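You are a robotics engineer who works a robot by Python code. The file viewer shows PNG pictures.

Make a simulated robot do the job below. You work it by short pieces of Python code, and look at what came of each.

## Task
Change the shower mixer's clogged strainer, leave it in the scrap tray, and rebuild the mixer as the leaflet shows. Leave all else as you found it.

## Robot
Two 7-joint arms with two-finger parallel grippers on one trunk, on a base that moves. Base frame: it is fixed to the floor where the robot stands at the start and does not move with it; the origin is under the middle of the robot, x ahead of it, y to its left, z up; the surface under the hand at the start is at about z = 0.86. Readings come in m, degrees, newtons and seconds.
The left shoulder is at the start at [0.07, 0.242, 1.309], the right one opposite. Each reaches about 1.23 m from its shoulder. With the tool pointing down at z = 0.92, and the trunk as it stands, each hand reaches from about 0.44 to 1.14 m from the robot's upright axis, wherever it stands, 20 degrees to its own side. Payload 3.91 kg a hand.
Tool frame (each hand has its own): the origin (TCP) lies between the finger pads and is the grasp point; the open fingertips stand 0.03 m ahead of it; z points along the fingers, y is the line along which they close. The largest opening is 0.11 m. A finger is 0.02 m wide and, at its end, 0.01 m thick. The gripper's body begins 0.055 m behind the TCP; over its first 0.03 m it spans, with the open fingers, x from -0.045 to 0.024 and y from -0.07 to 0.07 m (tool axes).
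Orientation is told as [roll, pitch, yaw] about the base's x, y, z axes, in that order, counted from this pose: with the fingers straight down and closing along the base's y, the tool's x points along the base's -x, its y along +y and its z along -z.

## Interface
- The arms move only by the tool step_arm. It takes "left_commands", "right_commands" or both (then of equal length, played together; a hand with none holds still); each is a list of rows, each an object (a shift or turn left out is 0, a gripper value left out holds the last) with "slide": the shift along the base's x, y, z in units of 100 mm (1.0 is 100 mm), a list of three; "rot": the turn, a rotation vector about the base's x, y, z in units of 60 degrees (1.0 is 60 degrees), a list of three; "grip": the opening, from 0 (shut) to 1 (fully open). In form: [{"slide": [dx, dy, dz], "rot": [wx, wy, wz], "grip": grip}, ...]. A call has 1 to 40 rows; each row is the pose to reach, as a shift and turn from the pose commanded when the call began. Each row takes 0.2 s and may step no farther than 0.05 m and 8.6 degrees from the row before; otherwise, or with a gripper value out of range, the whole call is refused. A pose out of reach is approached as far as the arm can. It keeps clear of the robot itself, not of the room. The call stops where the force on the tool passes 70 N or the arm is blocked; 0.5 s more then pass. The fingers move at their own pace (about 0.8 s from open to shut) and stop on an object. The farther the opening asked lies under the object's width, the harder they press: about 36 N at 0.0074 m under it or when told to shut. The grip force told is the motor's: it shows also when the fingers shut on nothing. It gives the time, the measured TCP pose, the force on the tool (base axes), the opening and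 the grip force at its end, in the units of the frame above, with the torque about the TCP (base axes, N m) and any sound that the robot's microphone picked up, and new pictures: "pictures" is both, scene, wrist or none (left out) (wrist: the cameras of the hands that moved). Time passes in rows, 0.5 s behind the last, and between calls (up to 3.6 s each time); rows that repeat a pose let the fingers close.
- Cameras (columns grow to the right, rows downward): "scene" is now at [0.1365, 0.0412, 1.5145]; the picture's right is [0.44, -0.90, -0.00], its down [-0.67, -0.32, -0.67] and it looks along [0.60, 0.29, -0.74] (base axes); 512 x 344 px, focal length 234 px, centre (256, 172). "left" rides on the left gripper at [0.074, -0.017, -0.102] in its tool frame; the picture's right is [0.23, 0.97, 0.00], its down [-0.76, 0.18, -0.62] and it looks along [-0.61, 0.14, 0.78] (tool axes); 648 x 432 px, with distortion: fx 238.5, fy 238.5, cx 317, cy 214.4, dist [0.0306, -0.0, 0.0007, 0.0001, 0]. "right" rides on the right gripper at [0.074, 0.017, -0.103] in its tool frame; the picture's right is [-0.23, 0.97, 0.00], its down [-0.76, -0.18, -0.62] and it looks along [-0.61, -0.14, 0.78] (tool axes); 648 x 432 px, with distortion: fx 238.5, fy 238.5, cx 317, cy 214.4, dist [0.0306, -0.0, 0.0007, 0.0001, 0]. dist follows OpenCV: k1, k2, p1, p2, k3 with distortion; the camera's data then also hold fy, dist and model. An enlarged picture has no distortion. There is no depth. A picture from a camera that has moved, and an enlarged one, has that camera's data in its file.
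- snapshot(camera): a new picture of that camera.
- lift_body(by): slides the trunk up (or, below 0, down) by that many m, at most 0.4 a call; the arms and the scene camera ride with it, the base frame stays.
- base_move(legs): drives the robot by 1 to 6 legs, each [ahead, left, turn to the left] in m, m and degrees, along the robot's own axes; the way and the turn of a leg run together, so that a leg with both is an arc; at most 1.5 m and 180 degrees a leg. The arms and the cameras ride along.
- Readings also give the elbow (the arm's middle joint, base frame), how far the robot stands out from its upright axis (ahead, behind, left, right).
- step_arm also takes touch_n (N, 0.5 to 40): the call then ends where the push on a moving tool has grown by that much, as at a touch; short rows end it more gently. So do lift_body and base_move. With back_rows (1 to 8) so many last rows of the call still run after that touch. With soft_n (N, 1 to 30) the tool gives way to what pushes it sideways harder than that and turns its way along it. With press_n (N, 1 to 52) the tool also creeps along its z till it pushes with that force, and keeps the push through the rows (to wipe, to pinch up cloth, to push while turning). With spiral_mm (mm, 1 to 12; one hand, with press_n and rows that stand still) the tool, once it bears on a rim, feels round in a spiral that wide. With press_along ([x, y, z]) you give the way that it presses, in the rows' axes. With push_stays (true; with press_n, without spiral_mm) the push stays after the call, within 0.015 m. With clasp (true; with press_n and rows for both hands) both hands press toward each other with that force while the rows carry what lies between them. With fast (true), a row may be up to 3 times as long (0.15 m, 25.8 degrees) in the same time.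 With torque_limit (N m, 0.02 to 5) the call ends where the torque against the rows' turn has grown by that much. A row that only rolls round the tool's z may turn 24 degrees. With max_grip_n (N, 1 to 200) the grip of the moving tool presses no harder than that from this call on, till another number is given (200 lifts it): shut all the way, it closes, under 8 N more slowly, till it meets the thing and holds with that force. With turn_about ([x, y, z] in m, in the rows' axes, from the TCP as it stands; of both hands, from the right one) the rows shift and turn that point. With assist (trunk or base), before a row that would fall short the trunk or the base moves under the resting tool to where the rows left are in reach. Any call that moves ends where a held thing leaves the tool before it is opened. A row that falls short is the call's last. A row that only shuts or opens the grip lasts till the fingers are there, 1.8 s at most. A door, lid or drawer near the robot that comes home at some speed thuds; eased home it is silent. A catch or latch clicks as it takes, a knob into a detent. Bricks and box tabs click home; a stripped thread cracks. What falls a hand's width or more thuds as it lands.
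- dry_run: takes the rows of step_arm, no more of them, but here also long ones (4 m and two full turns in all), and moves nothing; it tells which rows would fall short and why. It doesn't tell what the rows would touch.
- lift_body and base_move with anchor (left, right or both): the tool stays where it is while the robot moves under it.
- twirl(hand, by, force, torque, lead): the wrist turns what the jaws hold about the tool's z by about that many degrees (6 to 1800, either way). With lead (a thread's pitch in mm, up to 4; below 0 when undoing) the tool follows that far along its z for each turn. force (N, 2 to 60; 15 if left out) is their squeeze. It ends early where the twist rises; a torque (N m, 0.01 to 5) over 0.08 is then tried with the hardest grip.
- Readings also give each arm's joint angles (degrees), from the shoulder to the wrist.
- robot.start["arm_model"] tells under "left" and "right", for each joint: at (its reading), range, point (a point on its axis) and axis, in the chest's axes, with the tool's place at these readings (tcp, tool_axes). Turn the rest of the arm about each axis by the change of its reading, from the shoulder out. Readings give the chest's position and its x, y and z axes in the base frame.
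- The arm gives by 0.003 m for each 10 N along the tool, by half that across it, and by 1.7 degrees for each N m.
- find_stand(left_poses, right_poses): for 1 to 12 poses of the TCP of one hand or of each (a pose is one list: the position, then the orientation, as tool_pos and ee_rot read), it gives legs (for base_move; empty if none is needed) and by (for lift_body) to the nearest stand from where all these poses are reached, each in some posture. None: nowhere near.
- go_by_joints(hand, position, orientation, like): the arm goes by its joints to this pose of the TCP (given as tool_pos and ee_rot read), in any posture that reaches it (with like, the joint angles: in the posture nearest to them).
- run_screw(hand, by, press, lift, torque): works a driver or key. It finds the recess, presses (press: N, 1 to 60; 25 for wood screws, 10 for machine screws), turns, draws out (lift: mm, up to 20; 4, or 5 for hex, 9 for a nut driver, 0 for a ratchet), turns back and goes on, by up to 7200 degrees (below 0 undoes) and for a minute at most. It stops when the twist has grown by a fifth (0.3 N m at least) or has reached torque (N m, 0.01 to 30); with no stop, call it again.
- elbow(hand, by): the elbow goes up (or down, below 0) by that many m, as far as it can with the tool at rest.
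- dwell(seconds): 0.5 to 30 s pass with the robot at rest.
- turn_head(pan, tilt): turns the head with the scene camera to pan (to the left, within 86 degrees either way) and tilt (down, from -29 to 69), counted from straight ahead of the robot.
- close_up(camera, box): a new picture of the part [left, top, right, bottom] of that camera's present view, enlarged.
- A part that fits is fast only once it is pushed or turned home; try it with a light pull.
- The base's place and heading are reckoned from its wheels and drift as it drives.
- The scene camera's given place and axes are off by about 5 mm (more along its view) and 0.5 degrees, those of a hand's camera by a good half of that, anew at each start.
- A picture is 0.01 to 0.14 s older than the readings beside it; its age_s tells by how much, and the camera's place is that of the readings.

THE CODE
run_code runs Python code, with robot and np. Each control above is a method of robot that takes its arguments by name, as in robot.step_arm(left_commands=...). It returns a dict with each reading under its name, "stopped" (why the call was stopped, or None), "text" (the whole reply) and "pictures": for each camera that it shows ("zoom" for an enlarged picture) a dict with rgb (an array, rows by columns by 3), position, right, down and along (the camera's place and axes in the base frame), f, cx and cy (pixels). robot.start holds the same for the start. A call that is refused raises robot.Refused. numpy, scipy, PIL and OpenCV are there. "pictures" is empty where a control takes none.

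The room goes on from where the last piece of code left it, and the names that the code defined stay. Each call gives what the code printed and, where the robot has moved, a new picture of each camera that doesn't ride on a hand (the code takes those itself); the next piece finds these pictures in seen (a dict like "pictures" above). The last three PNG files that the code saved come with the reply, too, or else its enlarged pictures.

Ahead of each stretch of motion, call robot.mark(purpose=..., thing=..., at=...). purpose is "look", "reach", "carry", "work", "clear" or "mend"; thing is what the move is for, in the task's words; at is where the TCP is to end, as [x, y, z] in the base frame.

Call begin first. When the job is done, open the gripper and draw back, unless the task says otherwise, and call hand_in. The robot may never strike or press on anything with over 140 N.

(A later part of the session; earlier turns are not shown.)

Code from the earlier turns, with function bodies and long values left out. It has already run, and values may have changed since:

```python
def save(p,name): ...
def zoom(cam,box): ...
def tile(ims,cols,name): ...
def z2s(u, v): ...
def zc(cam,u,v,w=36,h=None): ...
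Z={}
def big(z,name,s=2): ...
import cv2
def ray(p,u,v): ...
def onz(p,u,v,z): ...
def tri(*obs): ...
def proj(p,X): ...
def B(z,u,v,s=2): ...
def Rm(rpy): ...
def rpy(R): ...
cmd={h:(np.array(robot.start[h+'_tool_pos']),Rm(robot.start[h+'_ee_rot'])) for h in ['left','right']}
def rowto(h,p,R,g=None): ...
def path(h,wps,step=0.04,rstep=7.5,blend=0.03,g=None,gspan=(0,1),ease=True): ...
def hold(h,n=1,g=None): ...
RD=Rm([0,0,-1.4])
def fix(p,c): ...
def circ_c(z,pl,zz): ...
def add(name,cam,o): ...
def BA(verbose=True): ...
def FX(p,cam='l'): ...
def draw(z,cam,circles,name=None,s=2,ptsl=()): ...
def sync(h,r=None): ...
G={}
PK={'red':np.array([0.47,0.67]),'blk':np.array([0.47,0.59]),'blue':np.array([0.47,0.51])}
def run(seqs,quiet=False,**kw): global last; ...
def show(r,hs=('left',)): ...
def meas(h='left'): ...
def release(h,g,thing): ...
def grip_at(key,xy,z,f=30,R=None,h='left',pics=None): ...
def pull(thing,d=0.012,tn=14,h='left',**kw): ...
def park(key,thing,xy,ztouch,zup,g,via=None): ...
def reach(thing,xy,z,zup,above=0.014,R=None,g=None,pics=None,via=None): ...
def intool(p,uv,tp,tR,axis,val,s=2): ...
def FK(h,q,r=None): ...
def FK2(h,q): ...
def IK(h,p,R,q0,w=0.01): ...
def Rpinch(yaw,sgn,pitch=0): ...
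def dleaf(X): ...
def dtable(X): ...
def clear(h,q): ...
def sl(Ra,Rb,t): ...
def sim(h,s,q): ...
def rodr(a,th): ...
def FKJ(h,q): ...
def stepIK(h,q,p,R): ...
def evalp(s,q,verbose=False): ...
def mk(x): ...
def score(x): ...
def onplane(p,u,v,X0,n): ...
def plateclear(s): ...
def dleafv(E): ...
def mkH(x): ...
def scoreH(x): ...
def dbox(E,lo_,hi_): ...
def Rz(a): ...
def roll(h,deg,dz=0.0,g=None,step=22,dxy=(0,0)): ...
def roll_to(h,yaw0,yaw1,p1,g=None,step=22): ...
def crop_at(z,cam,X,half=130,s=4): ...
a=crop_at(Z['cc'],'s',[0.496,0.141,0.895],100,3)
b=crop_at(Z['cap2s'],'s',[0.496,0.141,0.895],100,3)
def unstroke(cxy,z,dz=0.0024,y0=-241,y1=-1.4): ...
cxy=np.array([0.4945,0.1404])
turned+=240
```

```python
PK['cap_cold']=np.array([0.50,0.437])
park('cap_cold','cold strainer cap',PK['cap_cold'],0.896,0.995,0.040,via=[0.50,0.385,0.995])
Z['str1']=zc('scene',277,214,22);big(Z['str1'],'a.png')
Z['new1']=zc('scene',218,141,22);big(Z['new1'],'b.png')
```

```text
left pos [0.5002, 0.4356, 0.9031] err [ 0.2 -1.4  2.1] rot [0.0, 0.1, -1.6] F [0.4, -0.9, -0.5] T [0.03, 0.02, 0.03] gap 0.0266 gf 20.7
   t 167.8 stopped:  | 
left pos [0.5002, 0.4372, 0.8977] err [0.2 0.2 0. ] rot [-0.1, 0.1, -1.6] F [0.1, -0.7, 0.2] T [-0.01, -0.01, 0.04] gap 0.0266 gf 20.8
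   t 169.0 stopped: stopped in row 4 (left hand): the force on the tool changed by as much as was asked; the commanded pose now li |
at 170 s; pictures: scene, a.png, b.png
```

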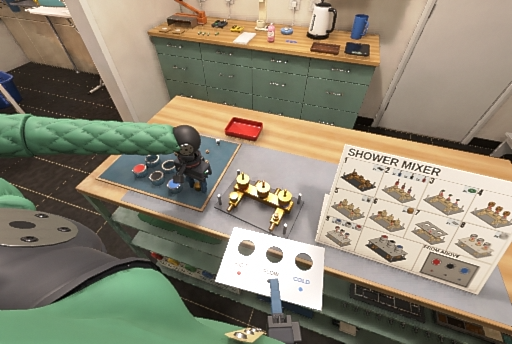

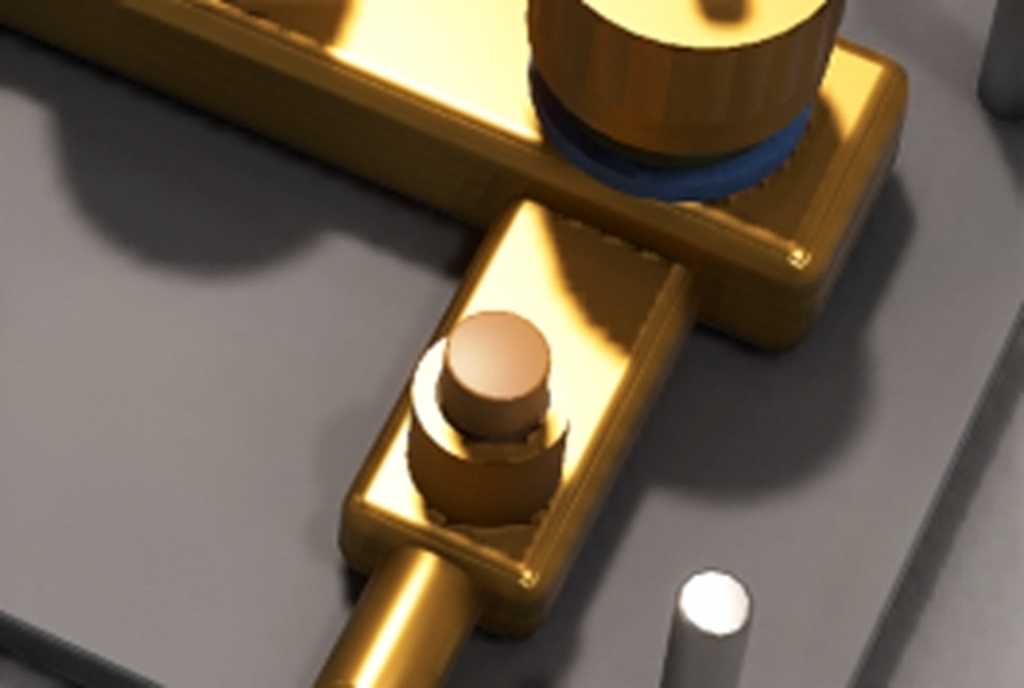

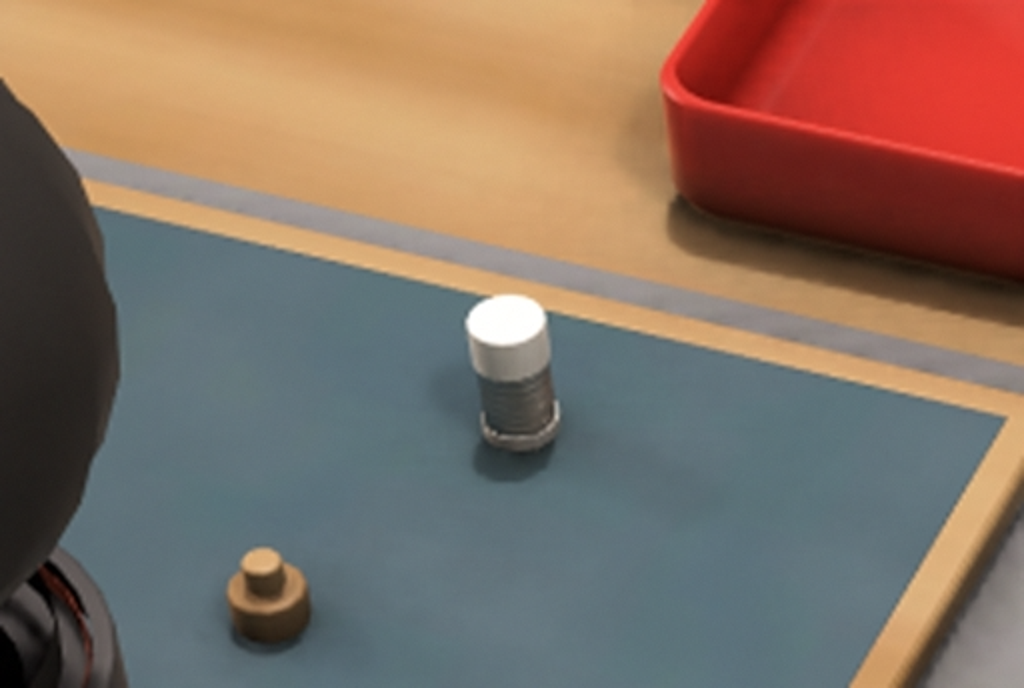

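```python
s1=FX(Z['str1'],'s')
for zz in [0.902,0.905,0.908]: print(zz,onz(*B(s1,498,355),zz),np.linalg.norm(onz(*B(s1,446,355),zz)-onz(*B(s1,550,355),zz)))
for zz in [0.893,0.896,0.899]: print('boss',zz,onz(*B(s1,490,396),zz),np.linalg.norm(onz(*B(s1,411,396),zz)-onz(*B(s1,569,396),zz)))
c5=FX(Z['cap5'])
for zz in [0.893,0.896,0.899]: print('boss L',circ_c(c5,[(503,520),(545,460),(640,424),(720,455),(765,520)],zz)[1], onz(*circ_c(c5,[(503,520),(545,460),(640,424),(720,455),(765,520)],zz)[0],zz))
n1=FX(Z['new1'],'s');print('new',onz(*B(n1,507,320),0.888),onz(*B(n1,521,424),0.864),np.linalg.norm(onz(*B(n1,467,320),0.888)-onz(*B(n1,547,320),0.888)))
t=FX(Z['tray'],'s');print([onz(*B(t,*uv),0.885) for uv in [(281,360),(392,192),(760,265),(668,445)]],onz(*B(t,540,350),0.863))
cx_=np.array([0.4962,0.1412])
draw(Z['str1'],'s',[(cx_,0.007,0.9055),(cx_,0.0105,0.896),(cx_,0.0105,0.882)],'a.png')
```

```text
0.902 [0.499  0.1425 0.902 ] 0.013589955871652029
0.905 [0.4972 0.142  0.905 ] 0.013523553664767787
0.908 [0.4953 0.1414 0.908 ] 0.013457151457883617
boss 0.893 [0.4982 0.1427 0.893 ] 0.020826525865573067
boss 0.896 [0.4964 0.1422 0.896 ] 0.020726234982789065
boss 0.899 [0.4946 0.1416 0.899 ] 0.020625944100005157
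boss L 0.010688198190404648 [0.4991 0.1411 0.893 ]
boss L 0.010490052453746084 [0.4976 0.1408 0.896 ]
boss L 0.010291906717117768 [0.4962 0.1405 0.899 ]
new [0.7347 0.4995 0.888 ] [0.7343 0.4996 0.864 ] 0.014224750030229702
[array([0.8067, 0.5102, 0.885 ]), array([0.913, 0.525, 0.885]), array([0.9309, 0.3805, 0.885 ]), array([0.8233, 0.3664, 0.885 ])] [0.8765 0.4441 0.863 ]
at 170 s; pictures: a.png
```

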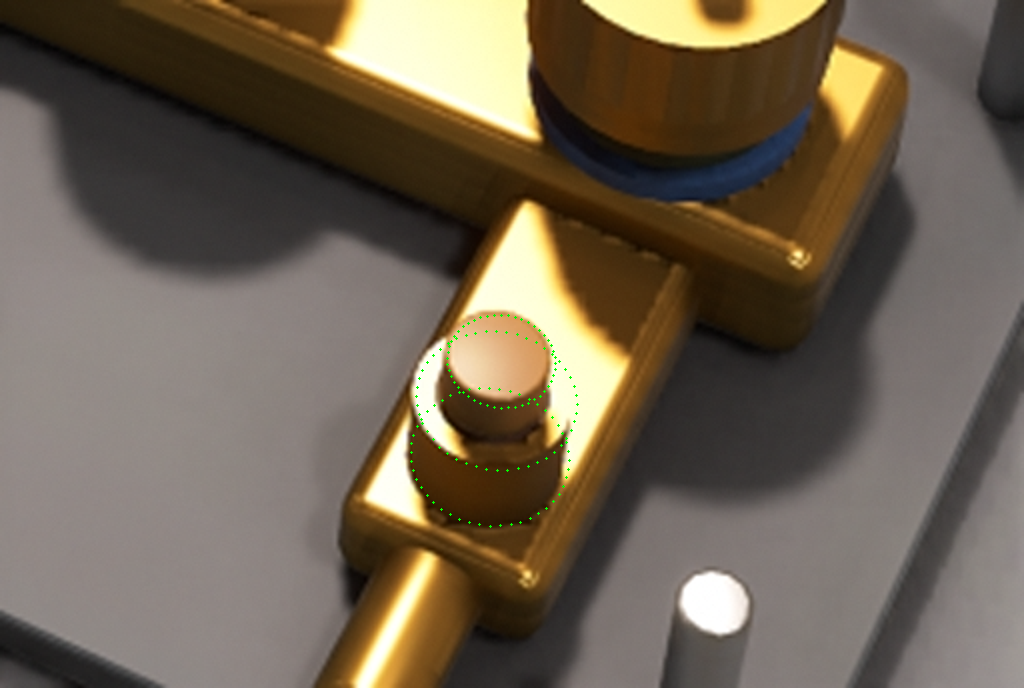

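```python
SX=np.array([0.4958,0.1406]);zs=0.9295
r=reach('clogged strainer',SX,zs,0.995,above=0.016,g=0.028,pics='wrist',via=[0.498,0.33,0.995])
Z['s2']=zc('left',320,165,70)
draw(Z['s2'],'l',[(SX,0.007,0.907),(SX,0.0105,0.8975)],'a.png')
```

```text
left pos [0.4948, 0.138, 0.9466] err [-1.  -2.6  1.1] rot [-0.1, 0.0, -1.6] F [0.0, 0.3, -1.1] T [0.02, 0.01, -0.01] gap 0.0274 gf 0.0
   t 172.4 stopped:  |
at 172 s; pictures: scene, a.png
```

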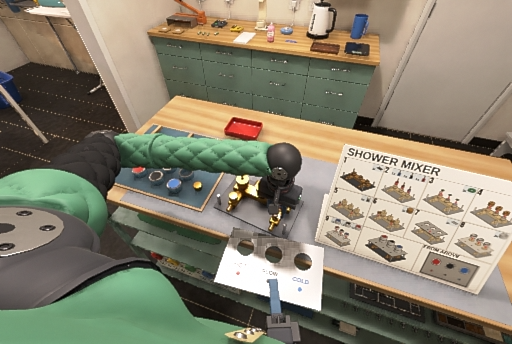

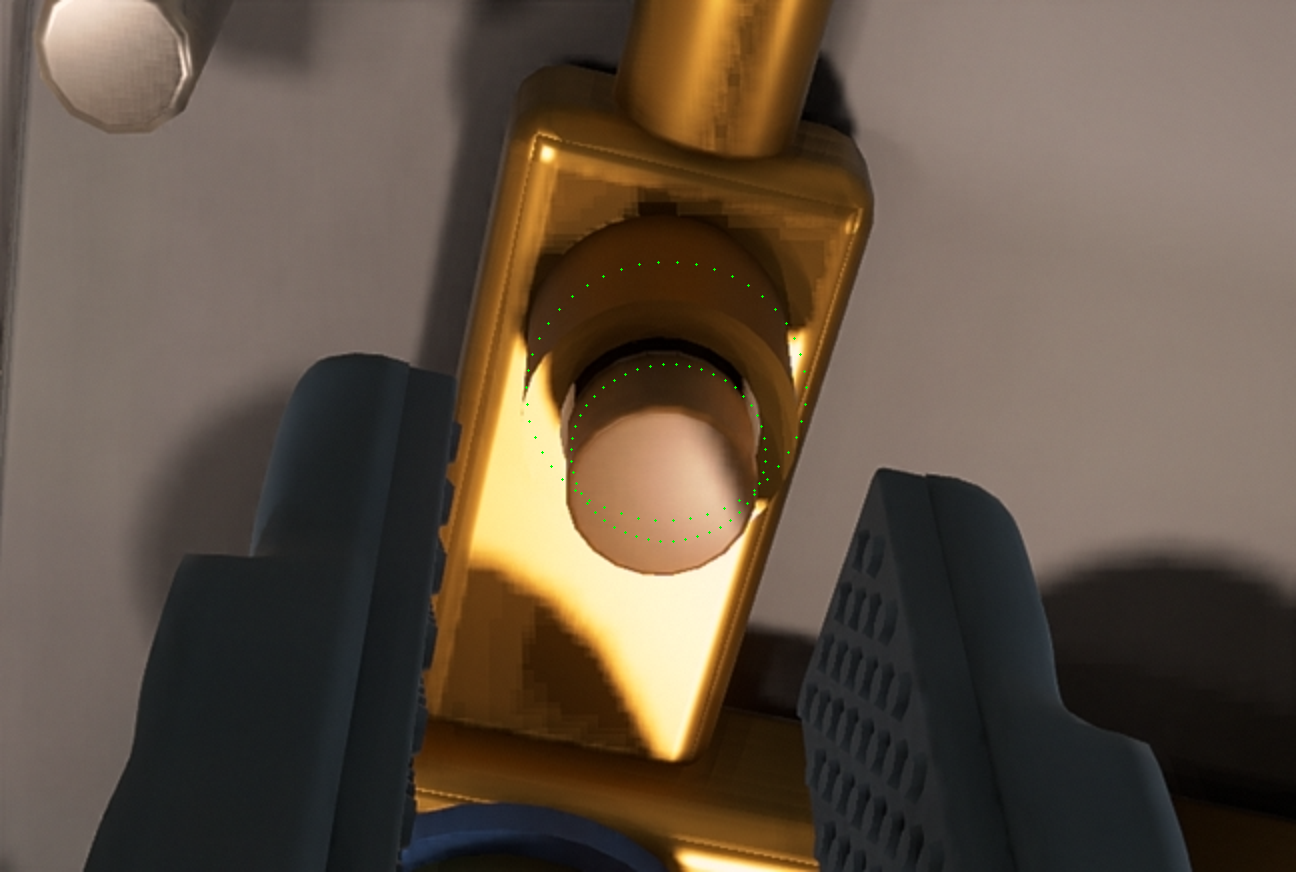

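```python
def toolpose(z,cam='l'):
    # tool pose that belongs to this picture's camera data
    M=np.stack([z['right'],z['down'],z['along']],1).astype(float)
    R=M@CM[cam][1].T;return np.array(z['position'])-R@CM[cam][0],R
CM={}
for cam,h in (('l','left'),('r','right')):
    z=robot.start['pictures'][h];tp_,tR_=np.array(robot.start[h+'_tool_pos']),Rm(robot.start[h+'_ee_rot'])
    CM[cam]=(tR_.T@(z['position']-tp_),tR_.T@np.stack([z['right'],z['down'],z['along']],1))
def circ_tool(z,pl,zt,cam='l'):
    tp_,tR_=toolpose(z,cam);P=np.array([intool(FX(z,cam),uv,tp_,tR_,2,zt)[:2] for uv in pl])
    A=np.c_[2*P,np.ones(len(P))];s=np.linalg.lstsq(A,(P**2).sum(1),rcond=None)[0]
    return np.round(np.array([s[0],s[1],np.sqrt(s[2]+s[0]**2+s[1]**2)])*1000,2)
print(toolpose(Z['s2']),meas())
for zt in [0.010,0.0125,0.015]:
    print('cap4',zt,circ_tool(Z['cap4'],[(432,750),(480,826),(560,862),(740,857),(820,800),(856,690),(800,565),(655,503),(505,545)],zt),
      'cap2',circ_tool(Z['cap2'],[(388,630),(450,757),(640,826),(810,772),(895,620),(800,440),(640,392),(480,452)],zt))
for zt in [0.037,0.0396,0.042]:
    print('strainer',zt,circ_tool(Z['s2'],[(567,490),(590,546),(662,575),(730,548),(758,485),(730,428),(662,405),(595,428)],zt))
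for zt in [0.046,0.049,0.052]:
    print('boss',zt,circ_tool(Z['s2'],[(525,410),(560,338),(662,300),(760,338),(797,420),(772,495)],zt))
```

```text
(array([0.4967, 0.139 , 0.9487]), array([[-0.9996,  0.0267, -0.0002],
       [ 0.0268,  0.9996, -0.0021],
       [ 0.0002, -0.0022, -0.9999]])) [0.4948 0.138  0.9466]
cap4 0.01 [ 0.17 -0.57 13.4 ] cap2 [ 1.15 -0.54 13.22]
cap4 0.0125 [-1.44 -0.17 13.7 ] cap2 [-0.44 -0.14 13.51]
cap4 0.015 [-3.05  0.22 14.  ] cap2 [-2.03  0.26 13.81]
strainer 0.037 [0.39 1.31 6.7 ]
strainer 0.0396 [-0.96  1.67  6.83]
strainer 0.042 [-2.2   2.02  6.95]
boss 0.046 [ 0.67  1.23 10.04]
boss 0.049 [-0.79  1.63 10.24]
boss 0.052 [-2.24  2.03 10.44]
at 172 s; pictures: none, as the robot has not moved
```

```python
r=grip_at('old',SX,zs,f=14)
Z['s3']=zc('left',320,165,70);big(Z['s3'],'a.png')
assert 0.010<r['left_finger_gap']<0.016
r=pull('clogged strainer',d=0.028,tn=10)
Z['s4']=zc('left',320,150,70);big(Z['s4'],'b.png');big(zc('scene',277,210,22),'c.png')
```

```text
left pos [0.4953, 0.1421, 0.9301] err [-0.5  1.5  0.6] rot [0.0, 0.1, -1.5] F [-0.6, 4.3, -0.7] T [0.19, 0.01, 0.04] gap 0.0211 gf 14.2
   t 173.7 stopped:  | 
Traceback (most recent call last):
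  File "code53", line 4, in <module>
    assert 0.010<r['left_finger_gap']<0.016
           ^^^^^^^^^^^^^^^^^^^^^^^^^^^^^^^^
AssertionError
at 174 s; pictures: scene, a.png
```

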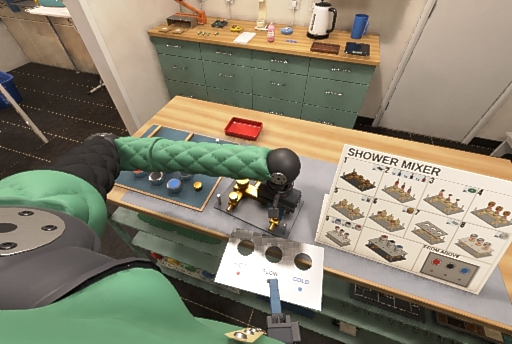

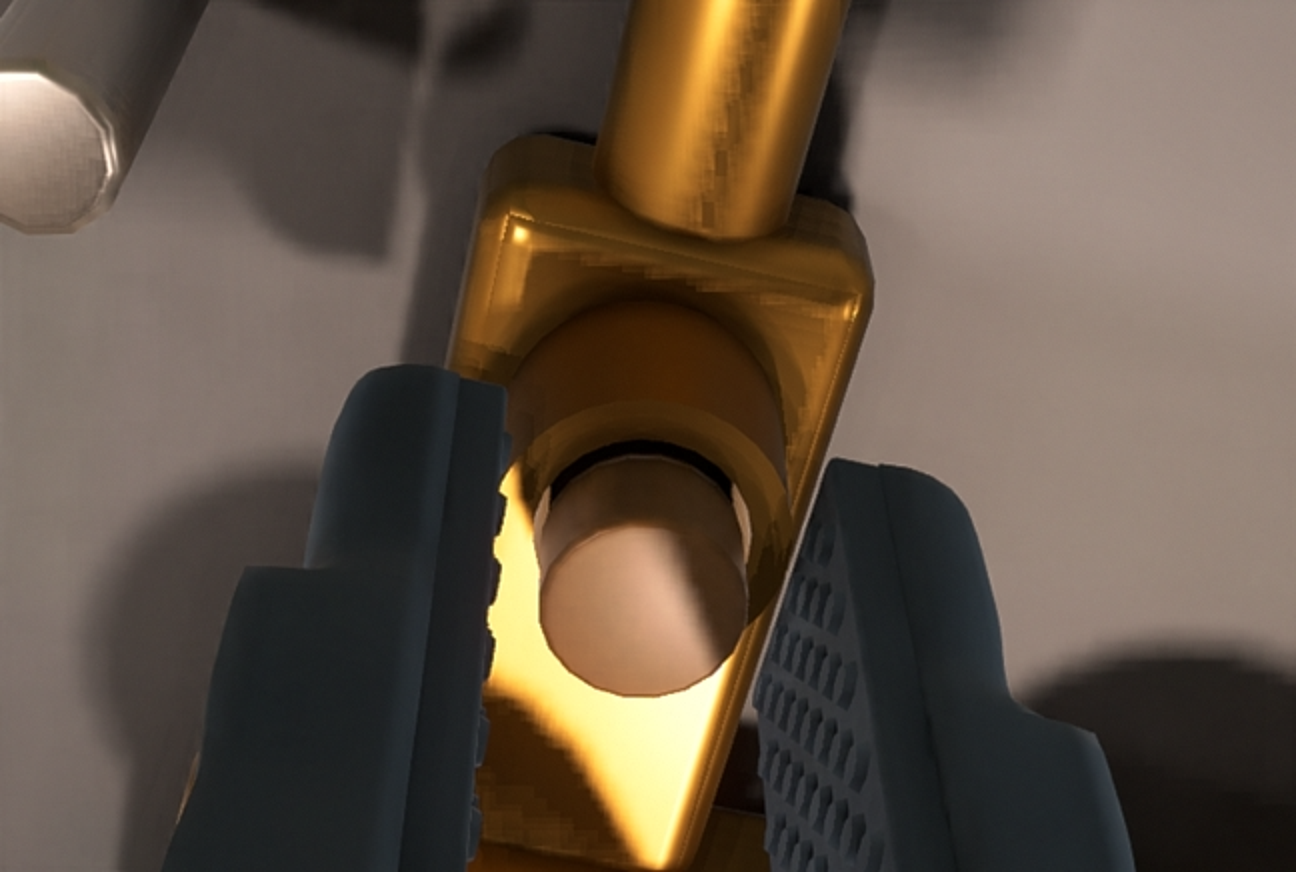

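```python
for zt in [0.017,0.02,0.023]:
    print('strainer',zt,circ_tool(Z['s3'],[(540,605),(570,670),(640,697),(715,670),(748,600),(715,535),(643,515),(570,541)],zt))
for zt in [0.026,0.029,0.032]:
    print('boss',zt,circ_tool(Z['s3'],[(520,460),(570,418),(645,400),(735,428),(792,520),(770,598)],zt))
print(toolpose(Z['s3'])[0])
```

```text
strainer 0.017 [ 2.65 -0.74  6.56]
strainer 0.02 [ 0.89 -0.3   6.73]
strainer 0.023 [-0.87  0.15  6.89]
boss 0.026 [ 2.64 -0.67  9.71]
boss 0.029 [ 1.   -0.25  9.94]
boss 0.032 [-0.63  0.16 10.17]
[0.4953 0.1424 0.9308]
at 174 s; pictures: none, as the robot has not moved
```

```python
zs=0.9325
robot.mark(purpose='mend',thing='clogged strainer',at=[*SX,zs])
p=np.array([*SX,zs])
r=run({'left':[(cmd['left'][0],RD,0.026),(p,RD,None),(p,RD,0.0)]},max_grip_n=14)
G['old'].update(meas=meas(),cmd=cmd['left'][0].copy(),gap=r['left_finger_gap'])
Z['s3']=zc('left',320,165,70);big(Z['s3'],'a.png')
assert 0.010<r['left_finger_gap']<0.016
r=pull('clogged strainer',d=0.026,tn=10)
Z['s4']=zc('left',320,165,70);big(Z['s4'],'b.png');big(zc('scene',277,210,22),'c.png')
```

```text
left pos [0.4968, 0.1412, 0.9336] err [1.  0.6 1.1] rot [-0.4, -0.1, -1.5] F [0.2, -1.5, 1.0] T [-0.04, 0.01, 0.02] gap 0.0129 gf 14.5
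   t 177.6 stopped:  | 
left pos [0.4963, 0.1413, 0.9576] err [ 0.5  0.7 -0.9] rot [-0.3, -0.2, -1.5] F [-0.4, 0.1, 0.2] T [-0.04, -0.03, 0.01] gap 0.0129 gf 14.4
   t 179.2 stopped:  |
at 179 s; pictures: scene, a.png, b.png, c.png
```

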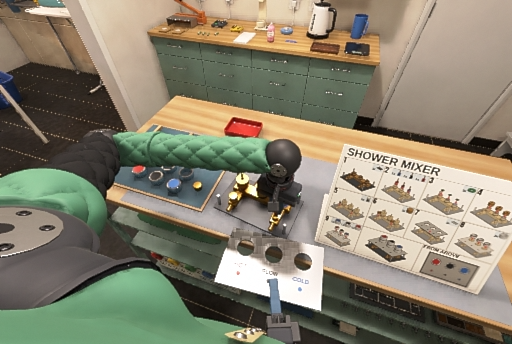

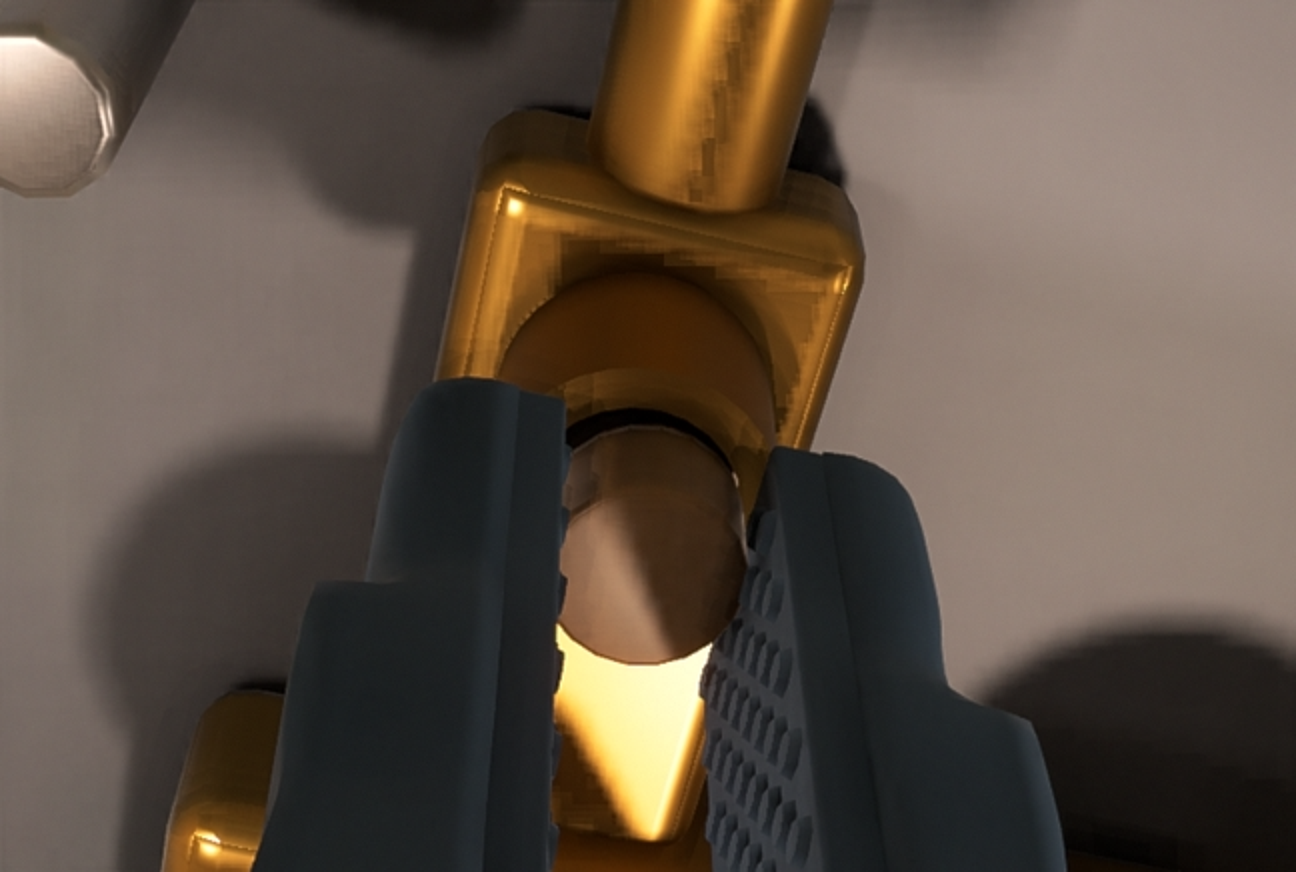

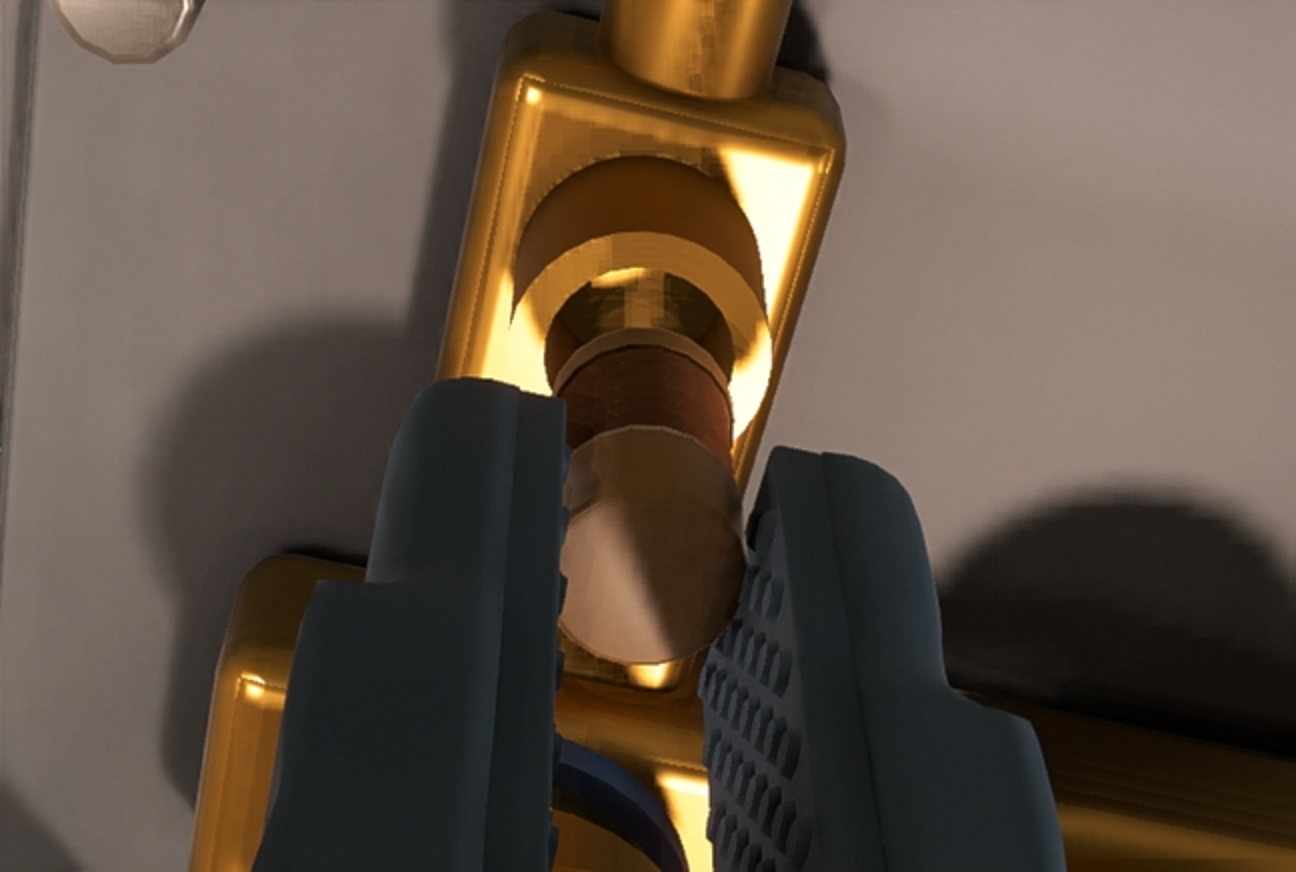

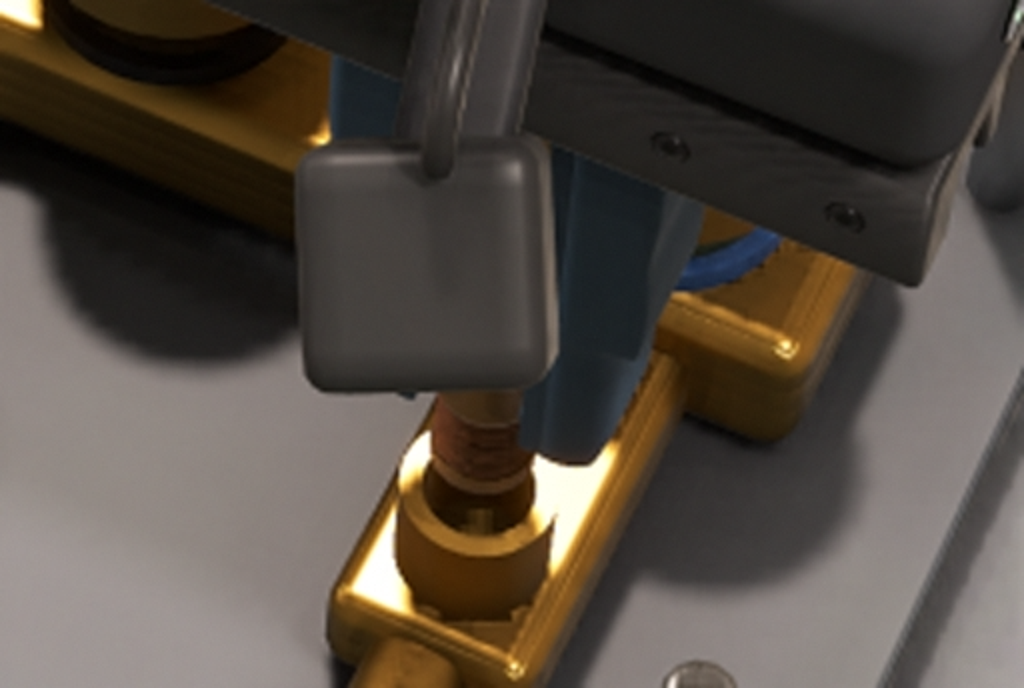

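```python
TR=np.array([0.865,0.447])
robot.mark(purpose='carry',thing='clogged strainer',at=[*TR,0.913])
p=cmd['left'][0]
r=run({'left':path('left',[([p[0],p[1],1.045],RD),([0.75,0.36,1.03],RD),([*TR,0.98],RD),([*TR,0.922],RD)],blend=0.035)},pictures='wrist');print(r['left_elbow'])
big(r['pictures']['left'],'a.png')
r=run({'left':path('left',[([*TR,0.905],None)],step=0.003,ease=False)},touch_n=2)
big(zc('left',320,165,100),'b.png')
```

```text
left pos [0.8653, 0.447, 0.9229] err [0.3 0.  0.9] rot [-0.3, 0.0, -1.5] F [-0.2, 0.5, 0.3] T [0.01, -0.01, 0.0] gap 0.0129 gf 14.0
   t 183.6 stopped:  | 
[0.4003, 0.643, 1.1481]
left pos [0.8659, 0.4473, 0.9115] err [0.9 0.3 0. ] rot [-0.3, 0.0, -1.5] F [0.4, 0.1, 1.2] T [0.02, 0.0, 0.02] gap 0.0129 gf 14.1
   t 185.3 stopped: stopped in row 6 (left hand): the force on the tool changed by as much as was asked; the commanded pose now li |
at 185 s; pictures: scene, a.png, b.png
```

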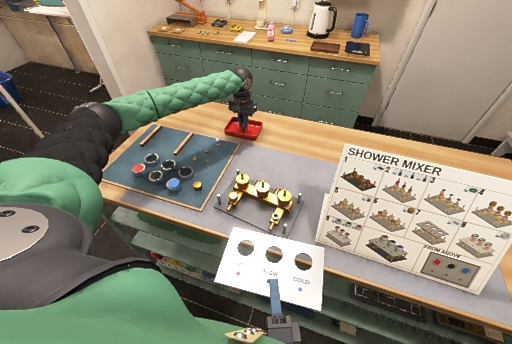

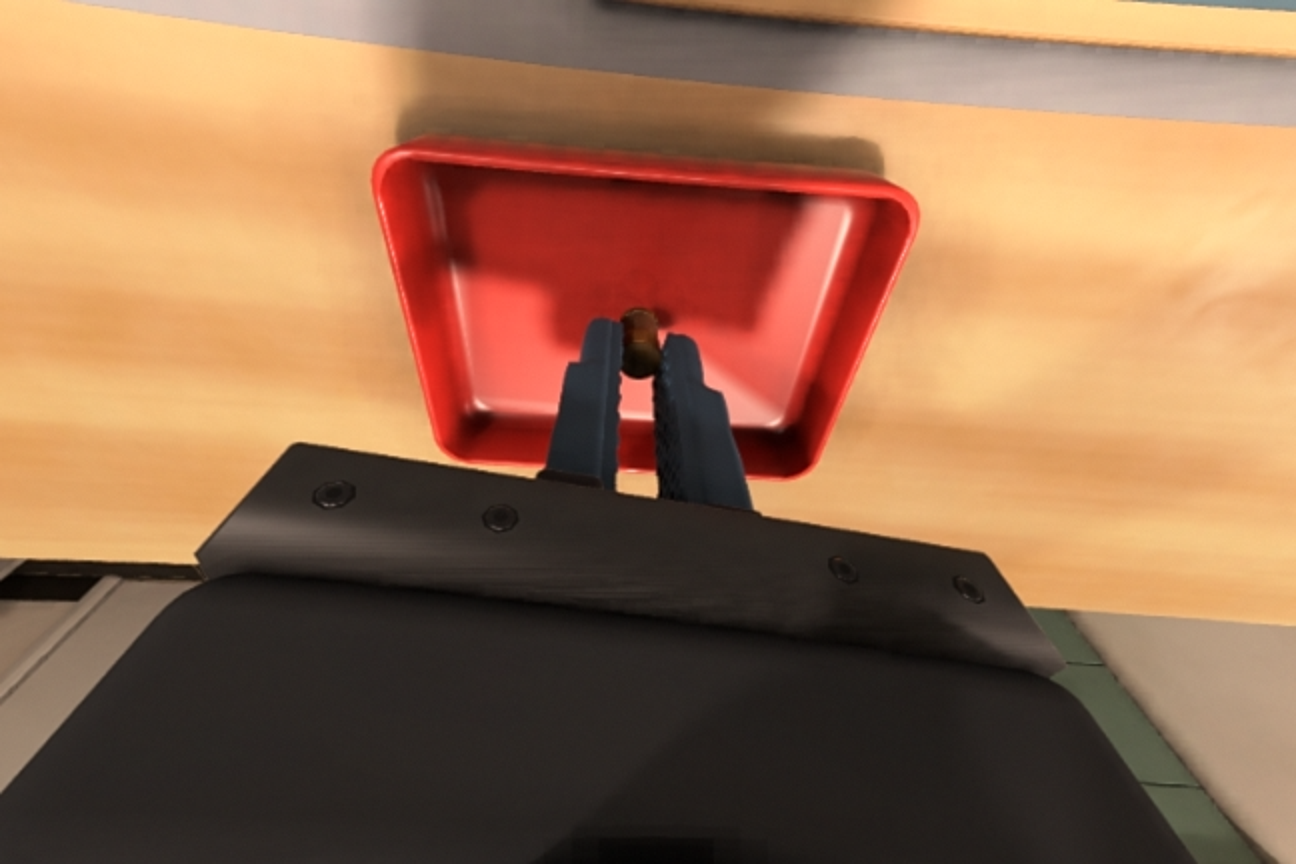

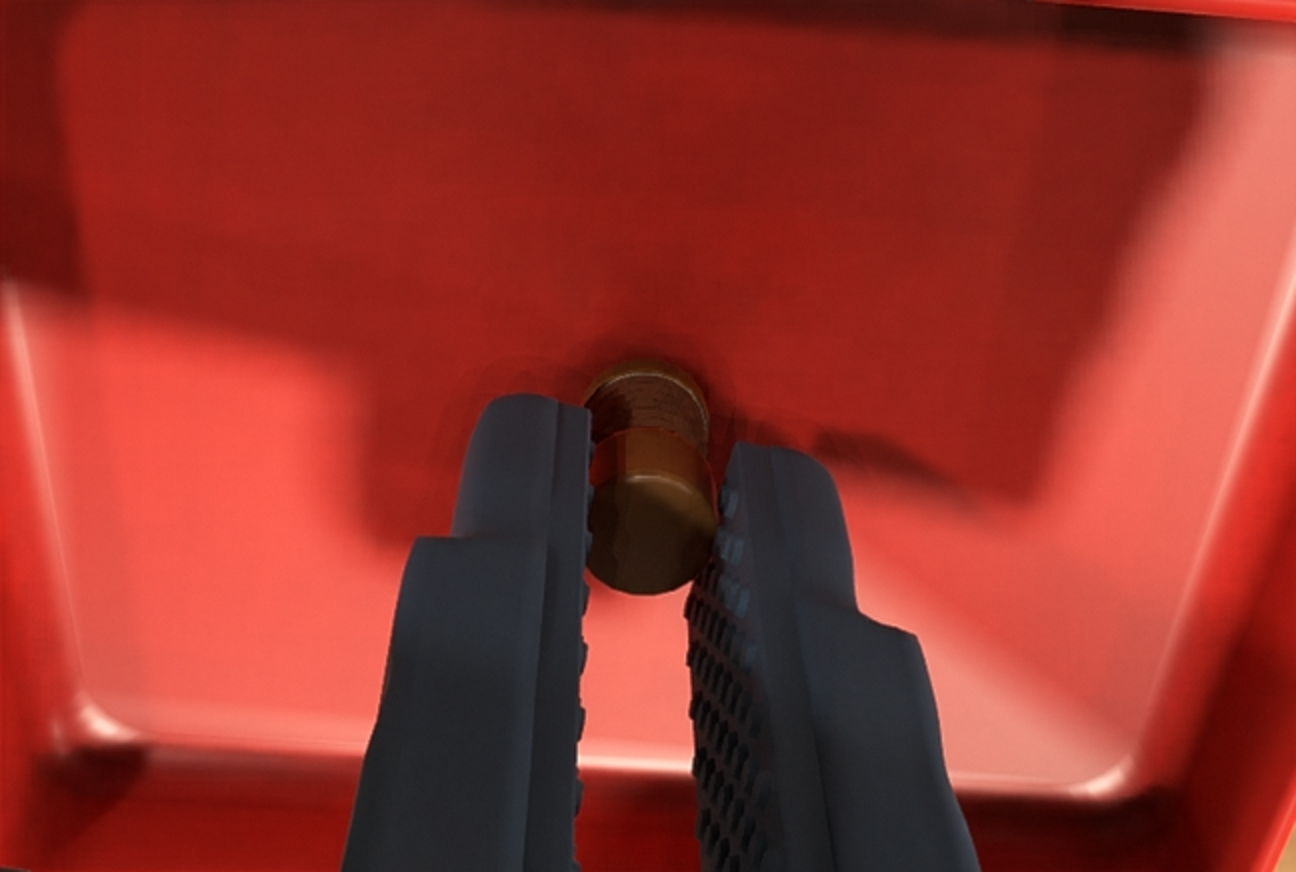

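```python
release('left',0.028,'clogged strainer')
NW=np.array([0.7348,0.4997]);zn=0.912
robot.mark(purpose='reach',thing='new strainer',at=[*NW,zn])
p=cmd['left'][0]
r=run({'left':path('left',[([p[0],p[1],0.962],RD),([*NW,0.962],RD),([*NW,zn+0.016],RD)],blend=0.022,step=0.03)})
Z['n2']=zc('left',320,165,70);big(Z['n2'],'a.png');big(zc('scene',240,130,30),'b.png')
```

```text
left pos [0.7356, 0.4993, 0.9276] err [ 0.8 -0.4 -0.4] rot [-0.3, 0.1, -1.5] F [-0.2, 0.8, -0.3] T [0.03, 0.0, 0.0] gap 0.0279 gf 0.0
   t 188.3 stopped:  |
at 188 s; pictures: scene, a.png, b.png
```

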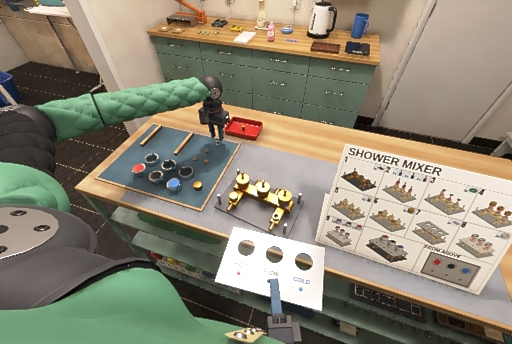

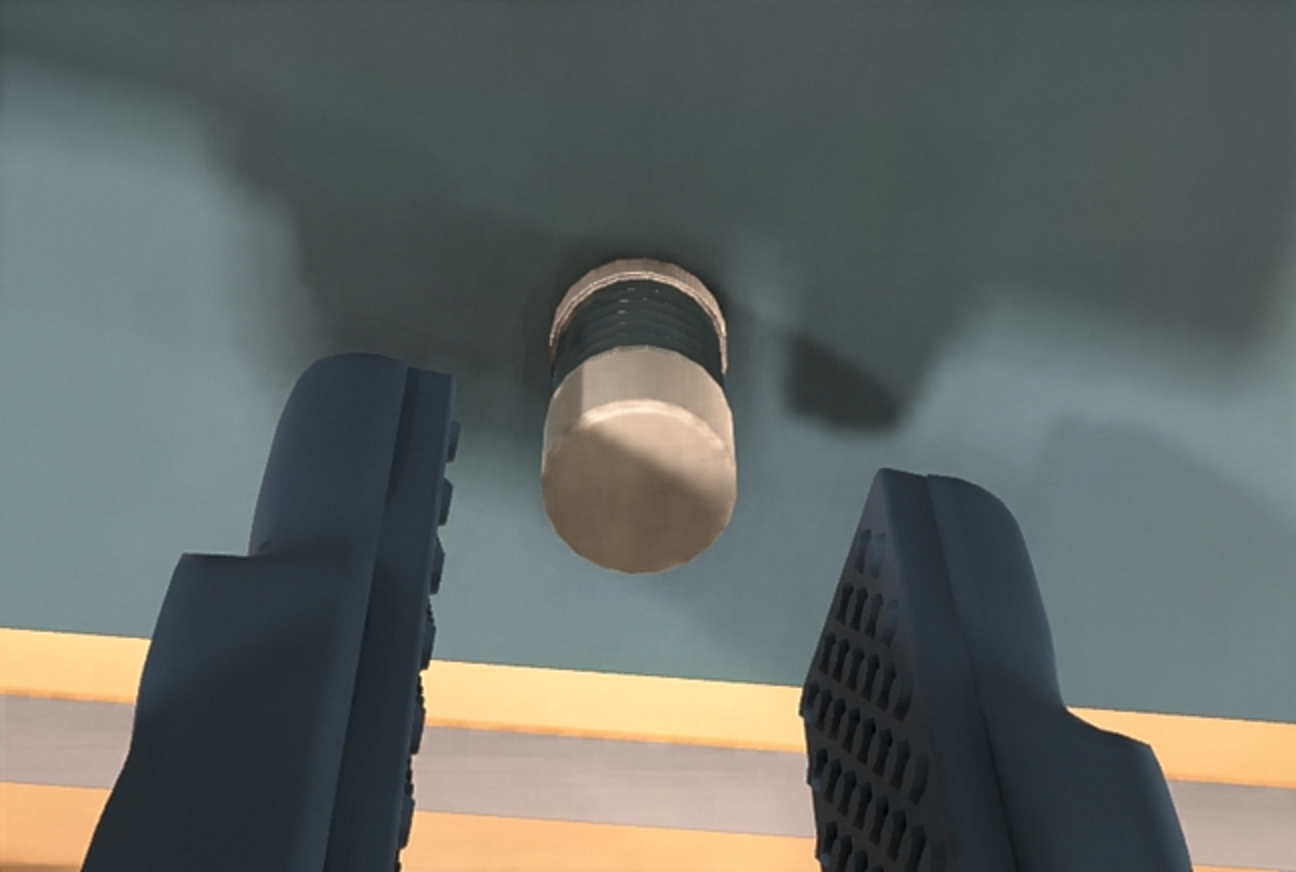

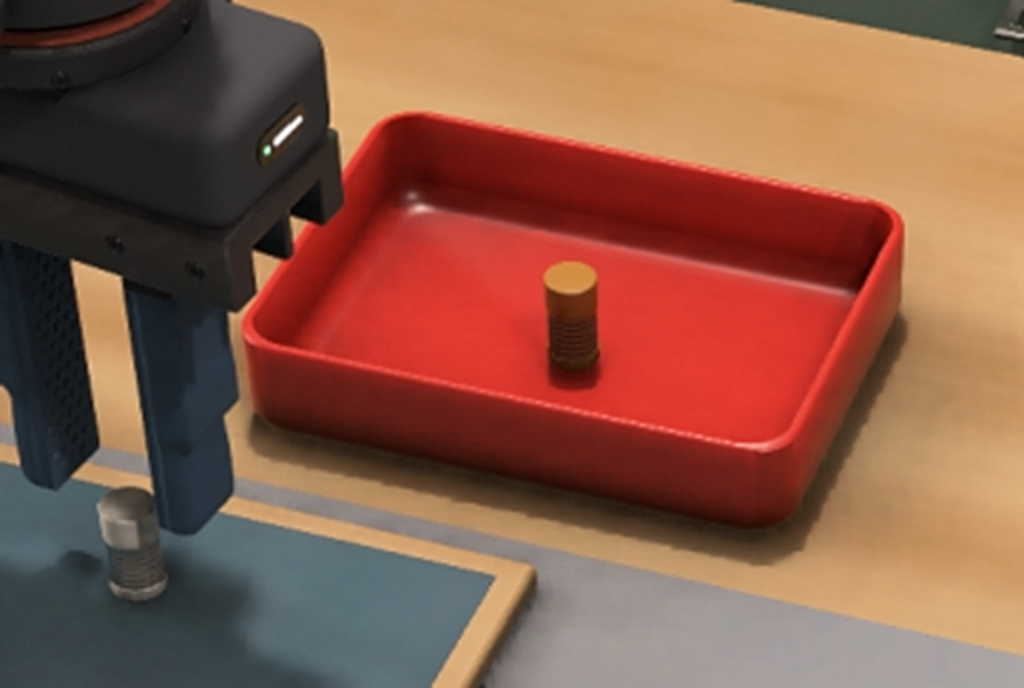

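```python
zn=0.9138
r=grip_at('new',NW,zn,f=14)
Z['n3']=zc('left',320,165,70);big(Z['n3'],'a.png')
assert 0.011<r['left_finger_gap']<0.016
robot.mark(purpose='carry',thing='new strainer',at=[*SX,0.9325])
p=cmd['left'][0]
r=run({'left':path('left',[([p[0],p[1],0.99],RD),([0.60,0.36,1.04],RD),([*SX,1.035],RD),([*SX,0.975],RD)],blend=0.035)+[(np.array([*SX,0.965]),RD,None),(np.array([*SX,0.9585]),RD,None)]})
Z['n4']=zc('left',320,165,70);big(Z['n4'],'b.png');big(zc('scene',277,210,22),'c.png')
```

```text
left pos [0.735, 0.4998, 0.9142] err [0.2 0.1 0.4] rot [0.0, -0.2, -1.6] F [-0.3, -0.7, -0.2] T [0.02, 0.03, -0.01] gap 0.0126 gf 11.3
   t 190.1 stopped:  | 
left pos [0.4962, 0.1422, 0.9586] err [0.4 1.6 0.1] rot [-0.2, 0.0, -1.3] F [0.3, 0.1, 0.9] T [-0.01, -0.01, -0.03] gap 0.0126 gf 11.5
   t 194.0 stopped:  |
at 194 s; pictures: scene, a.png, b.png, c.png
```

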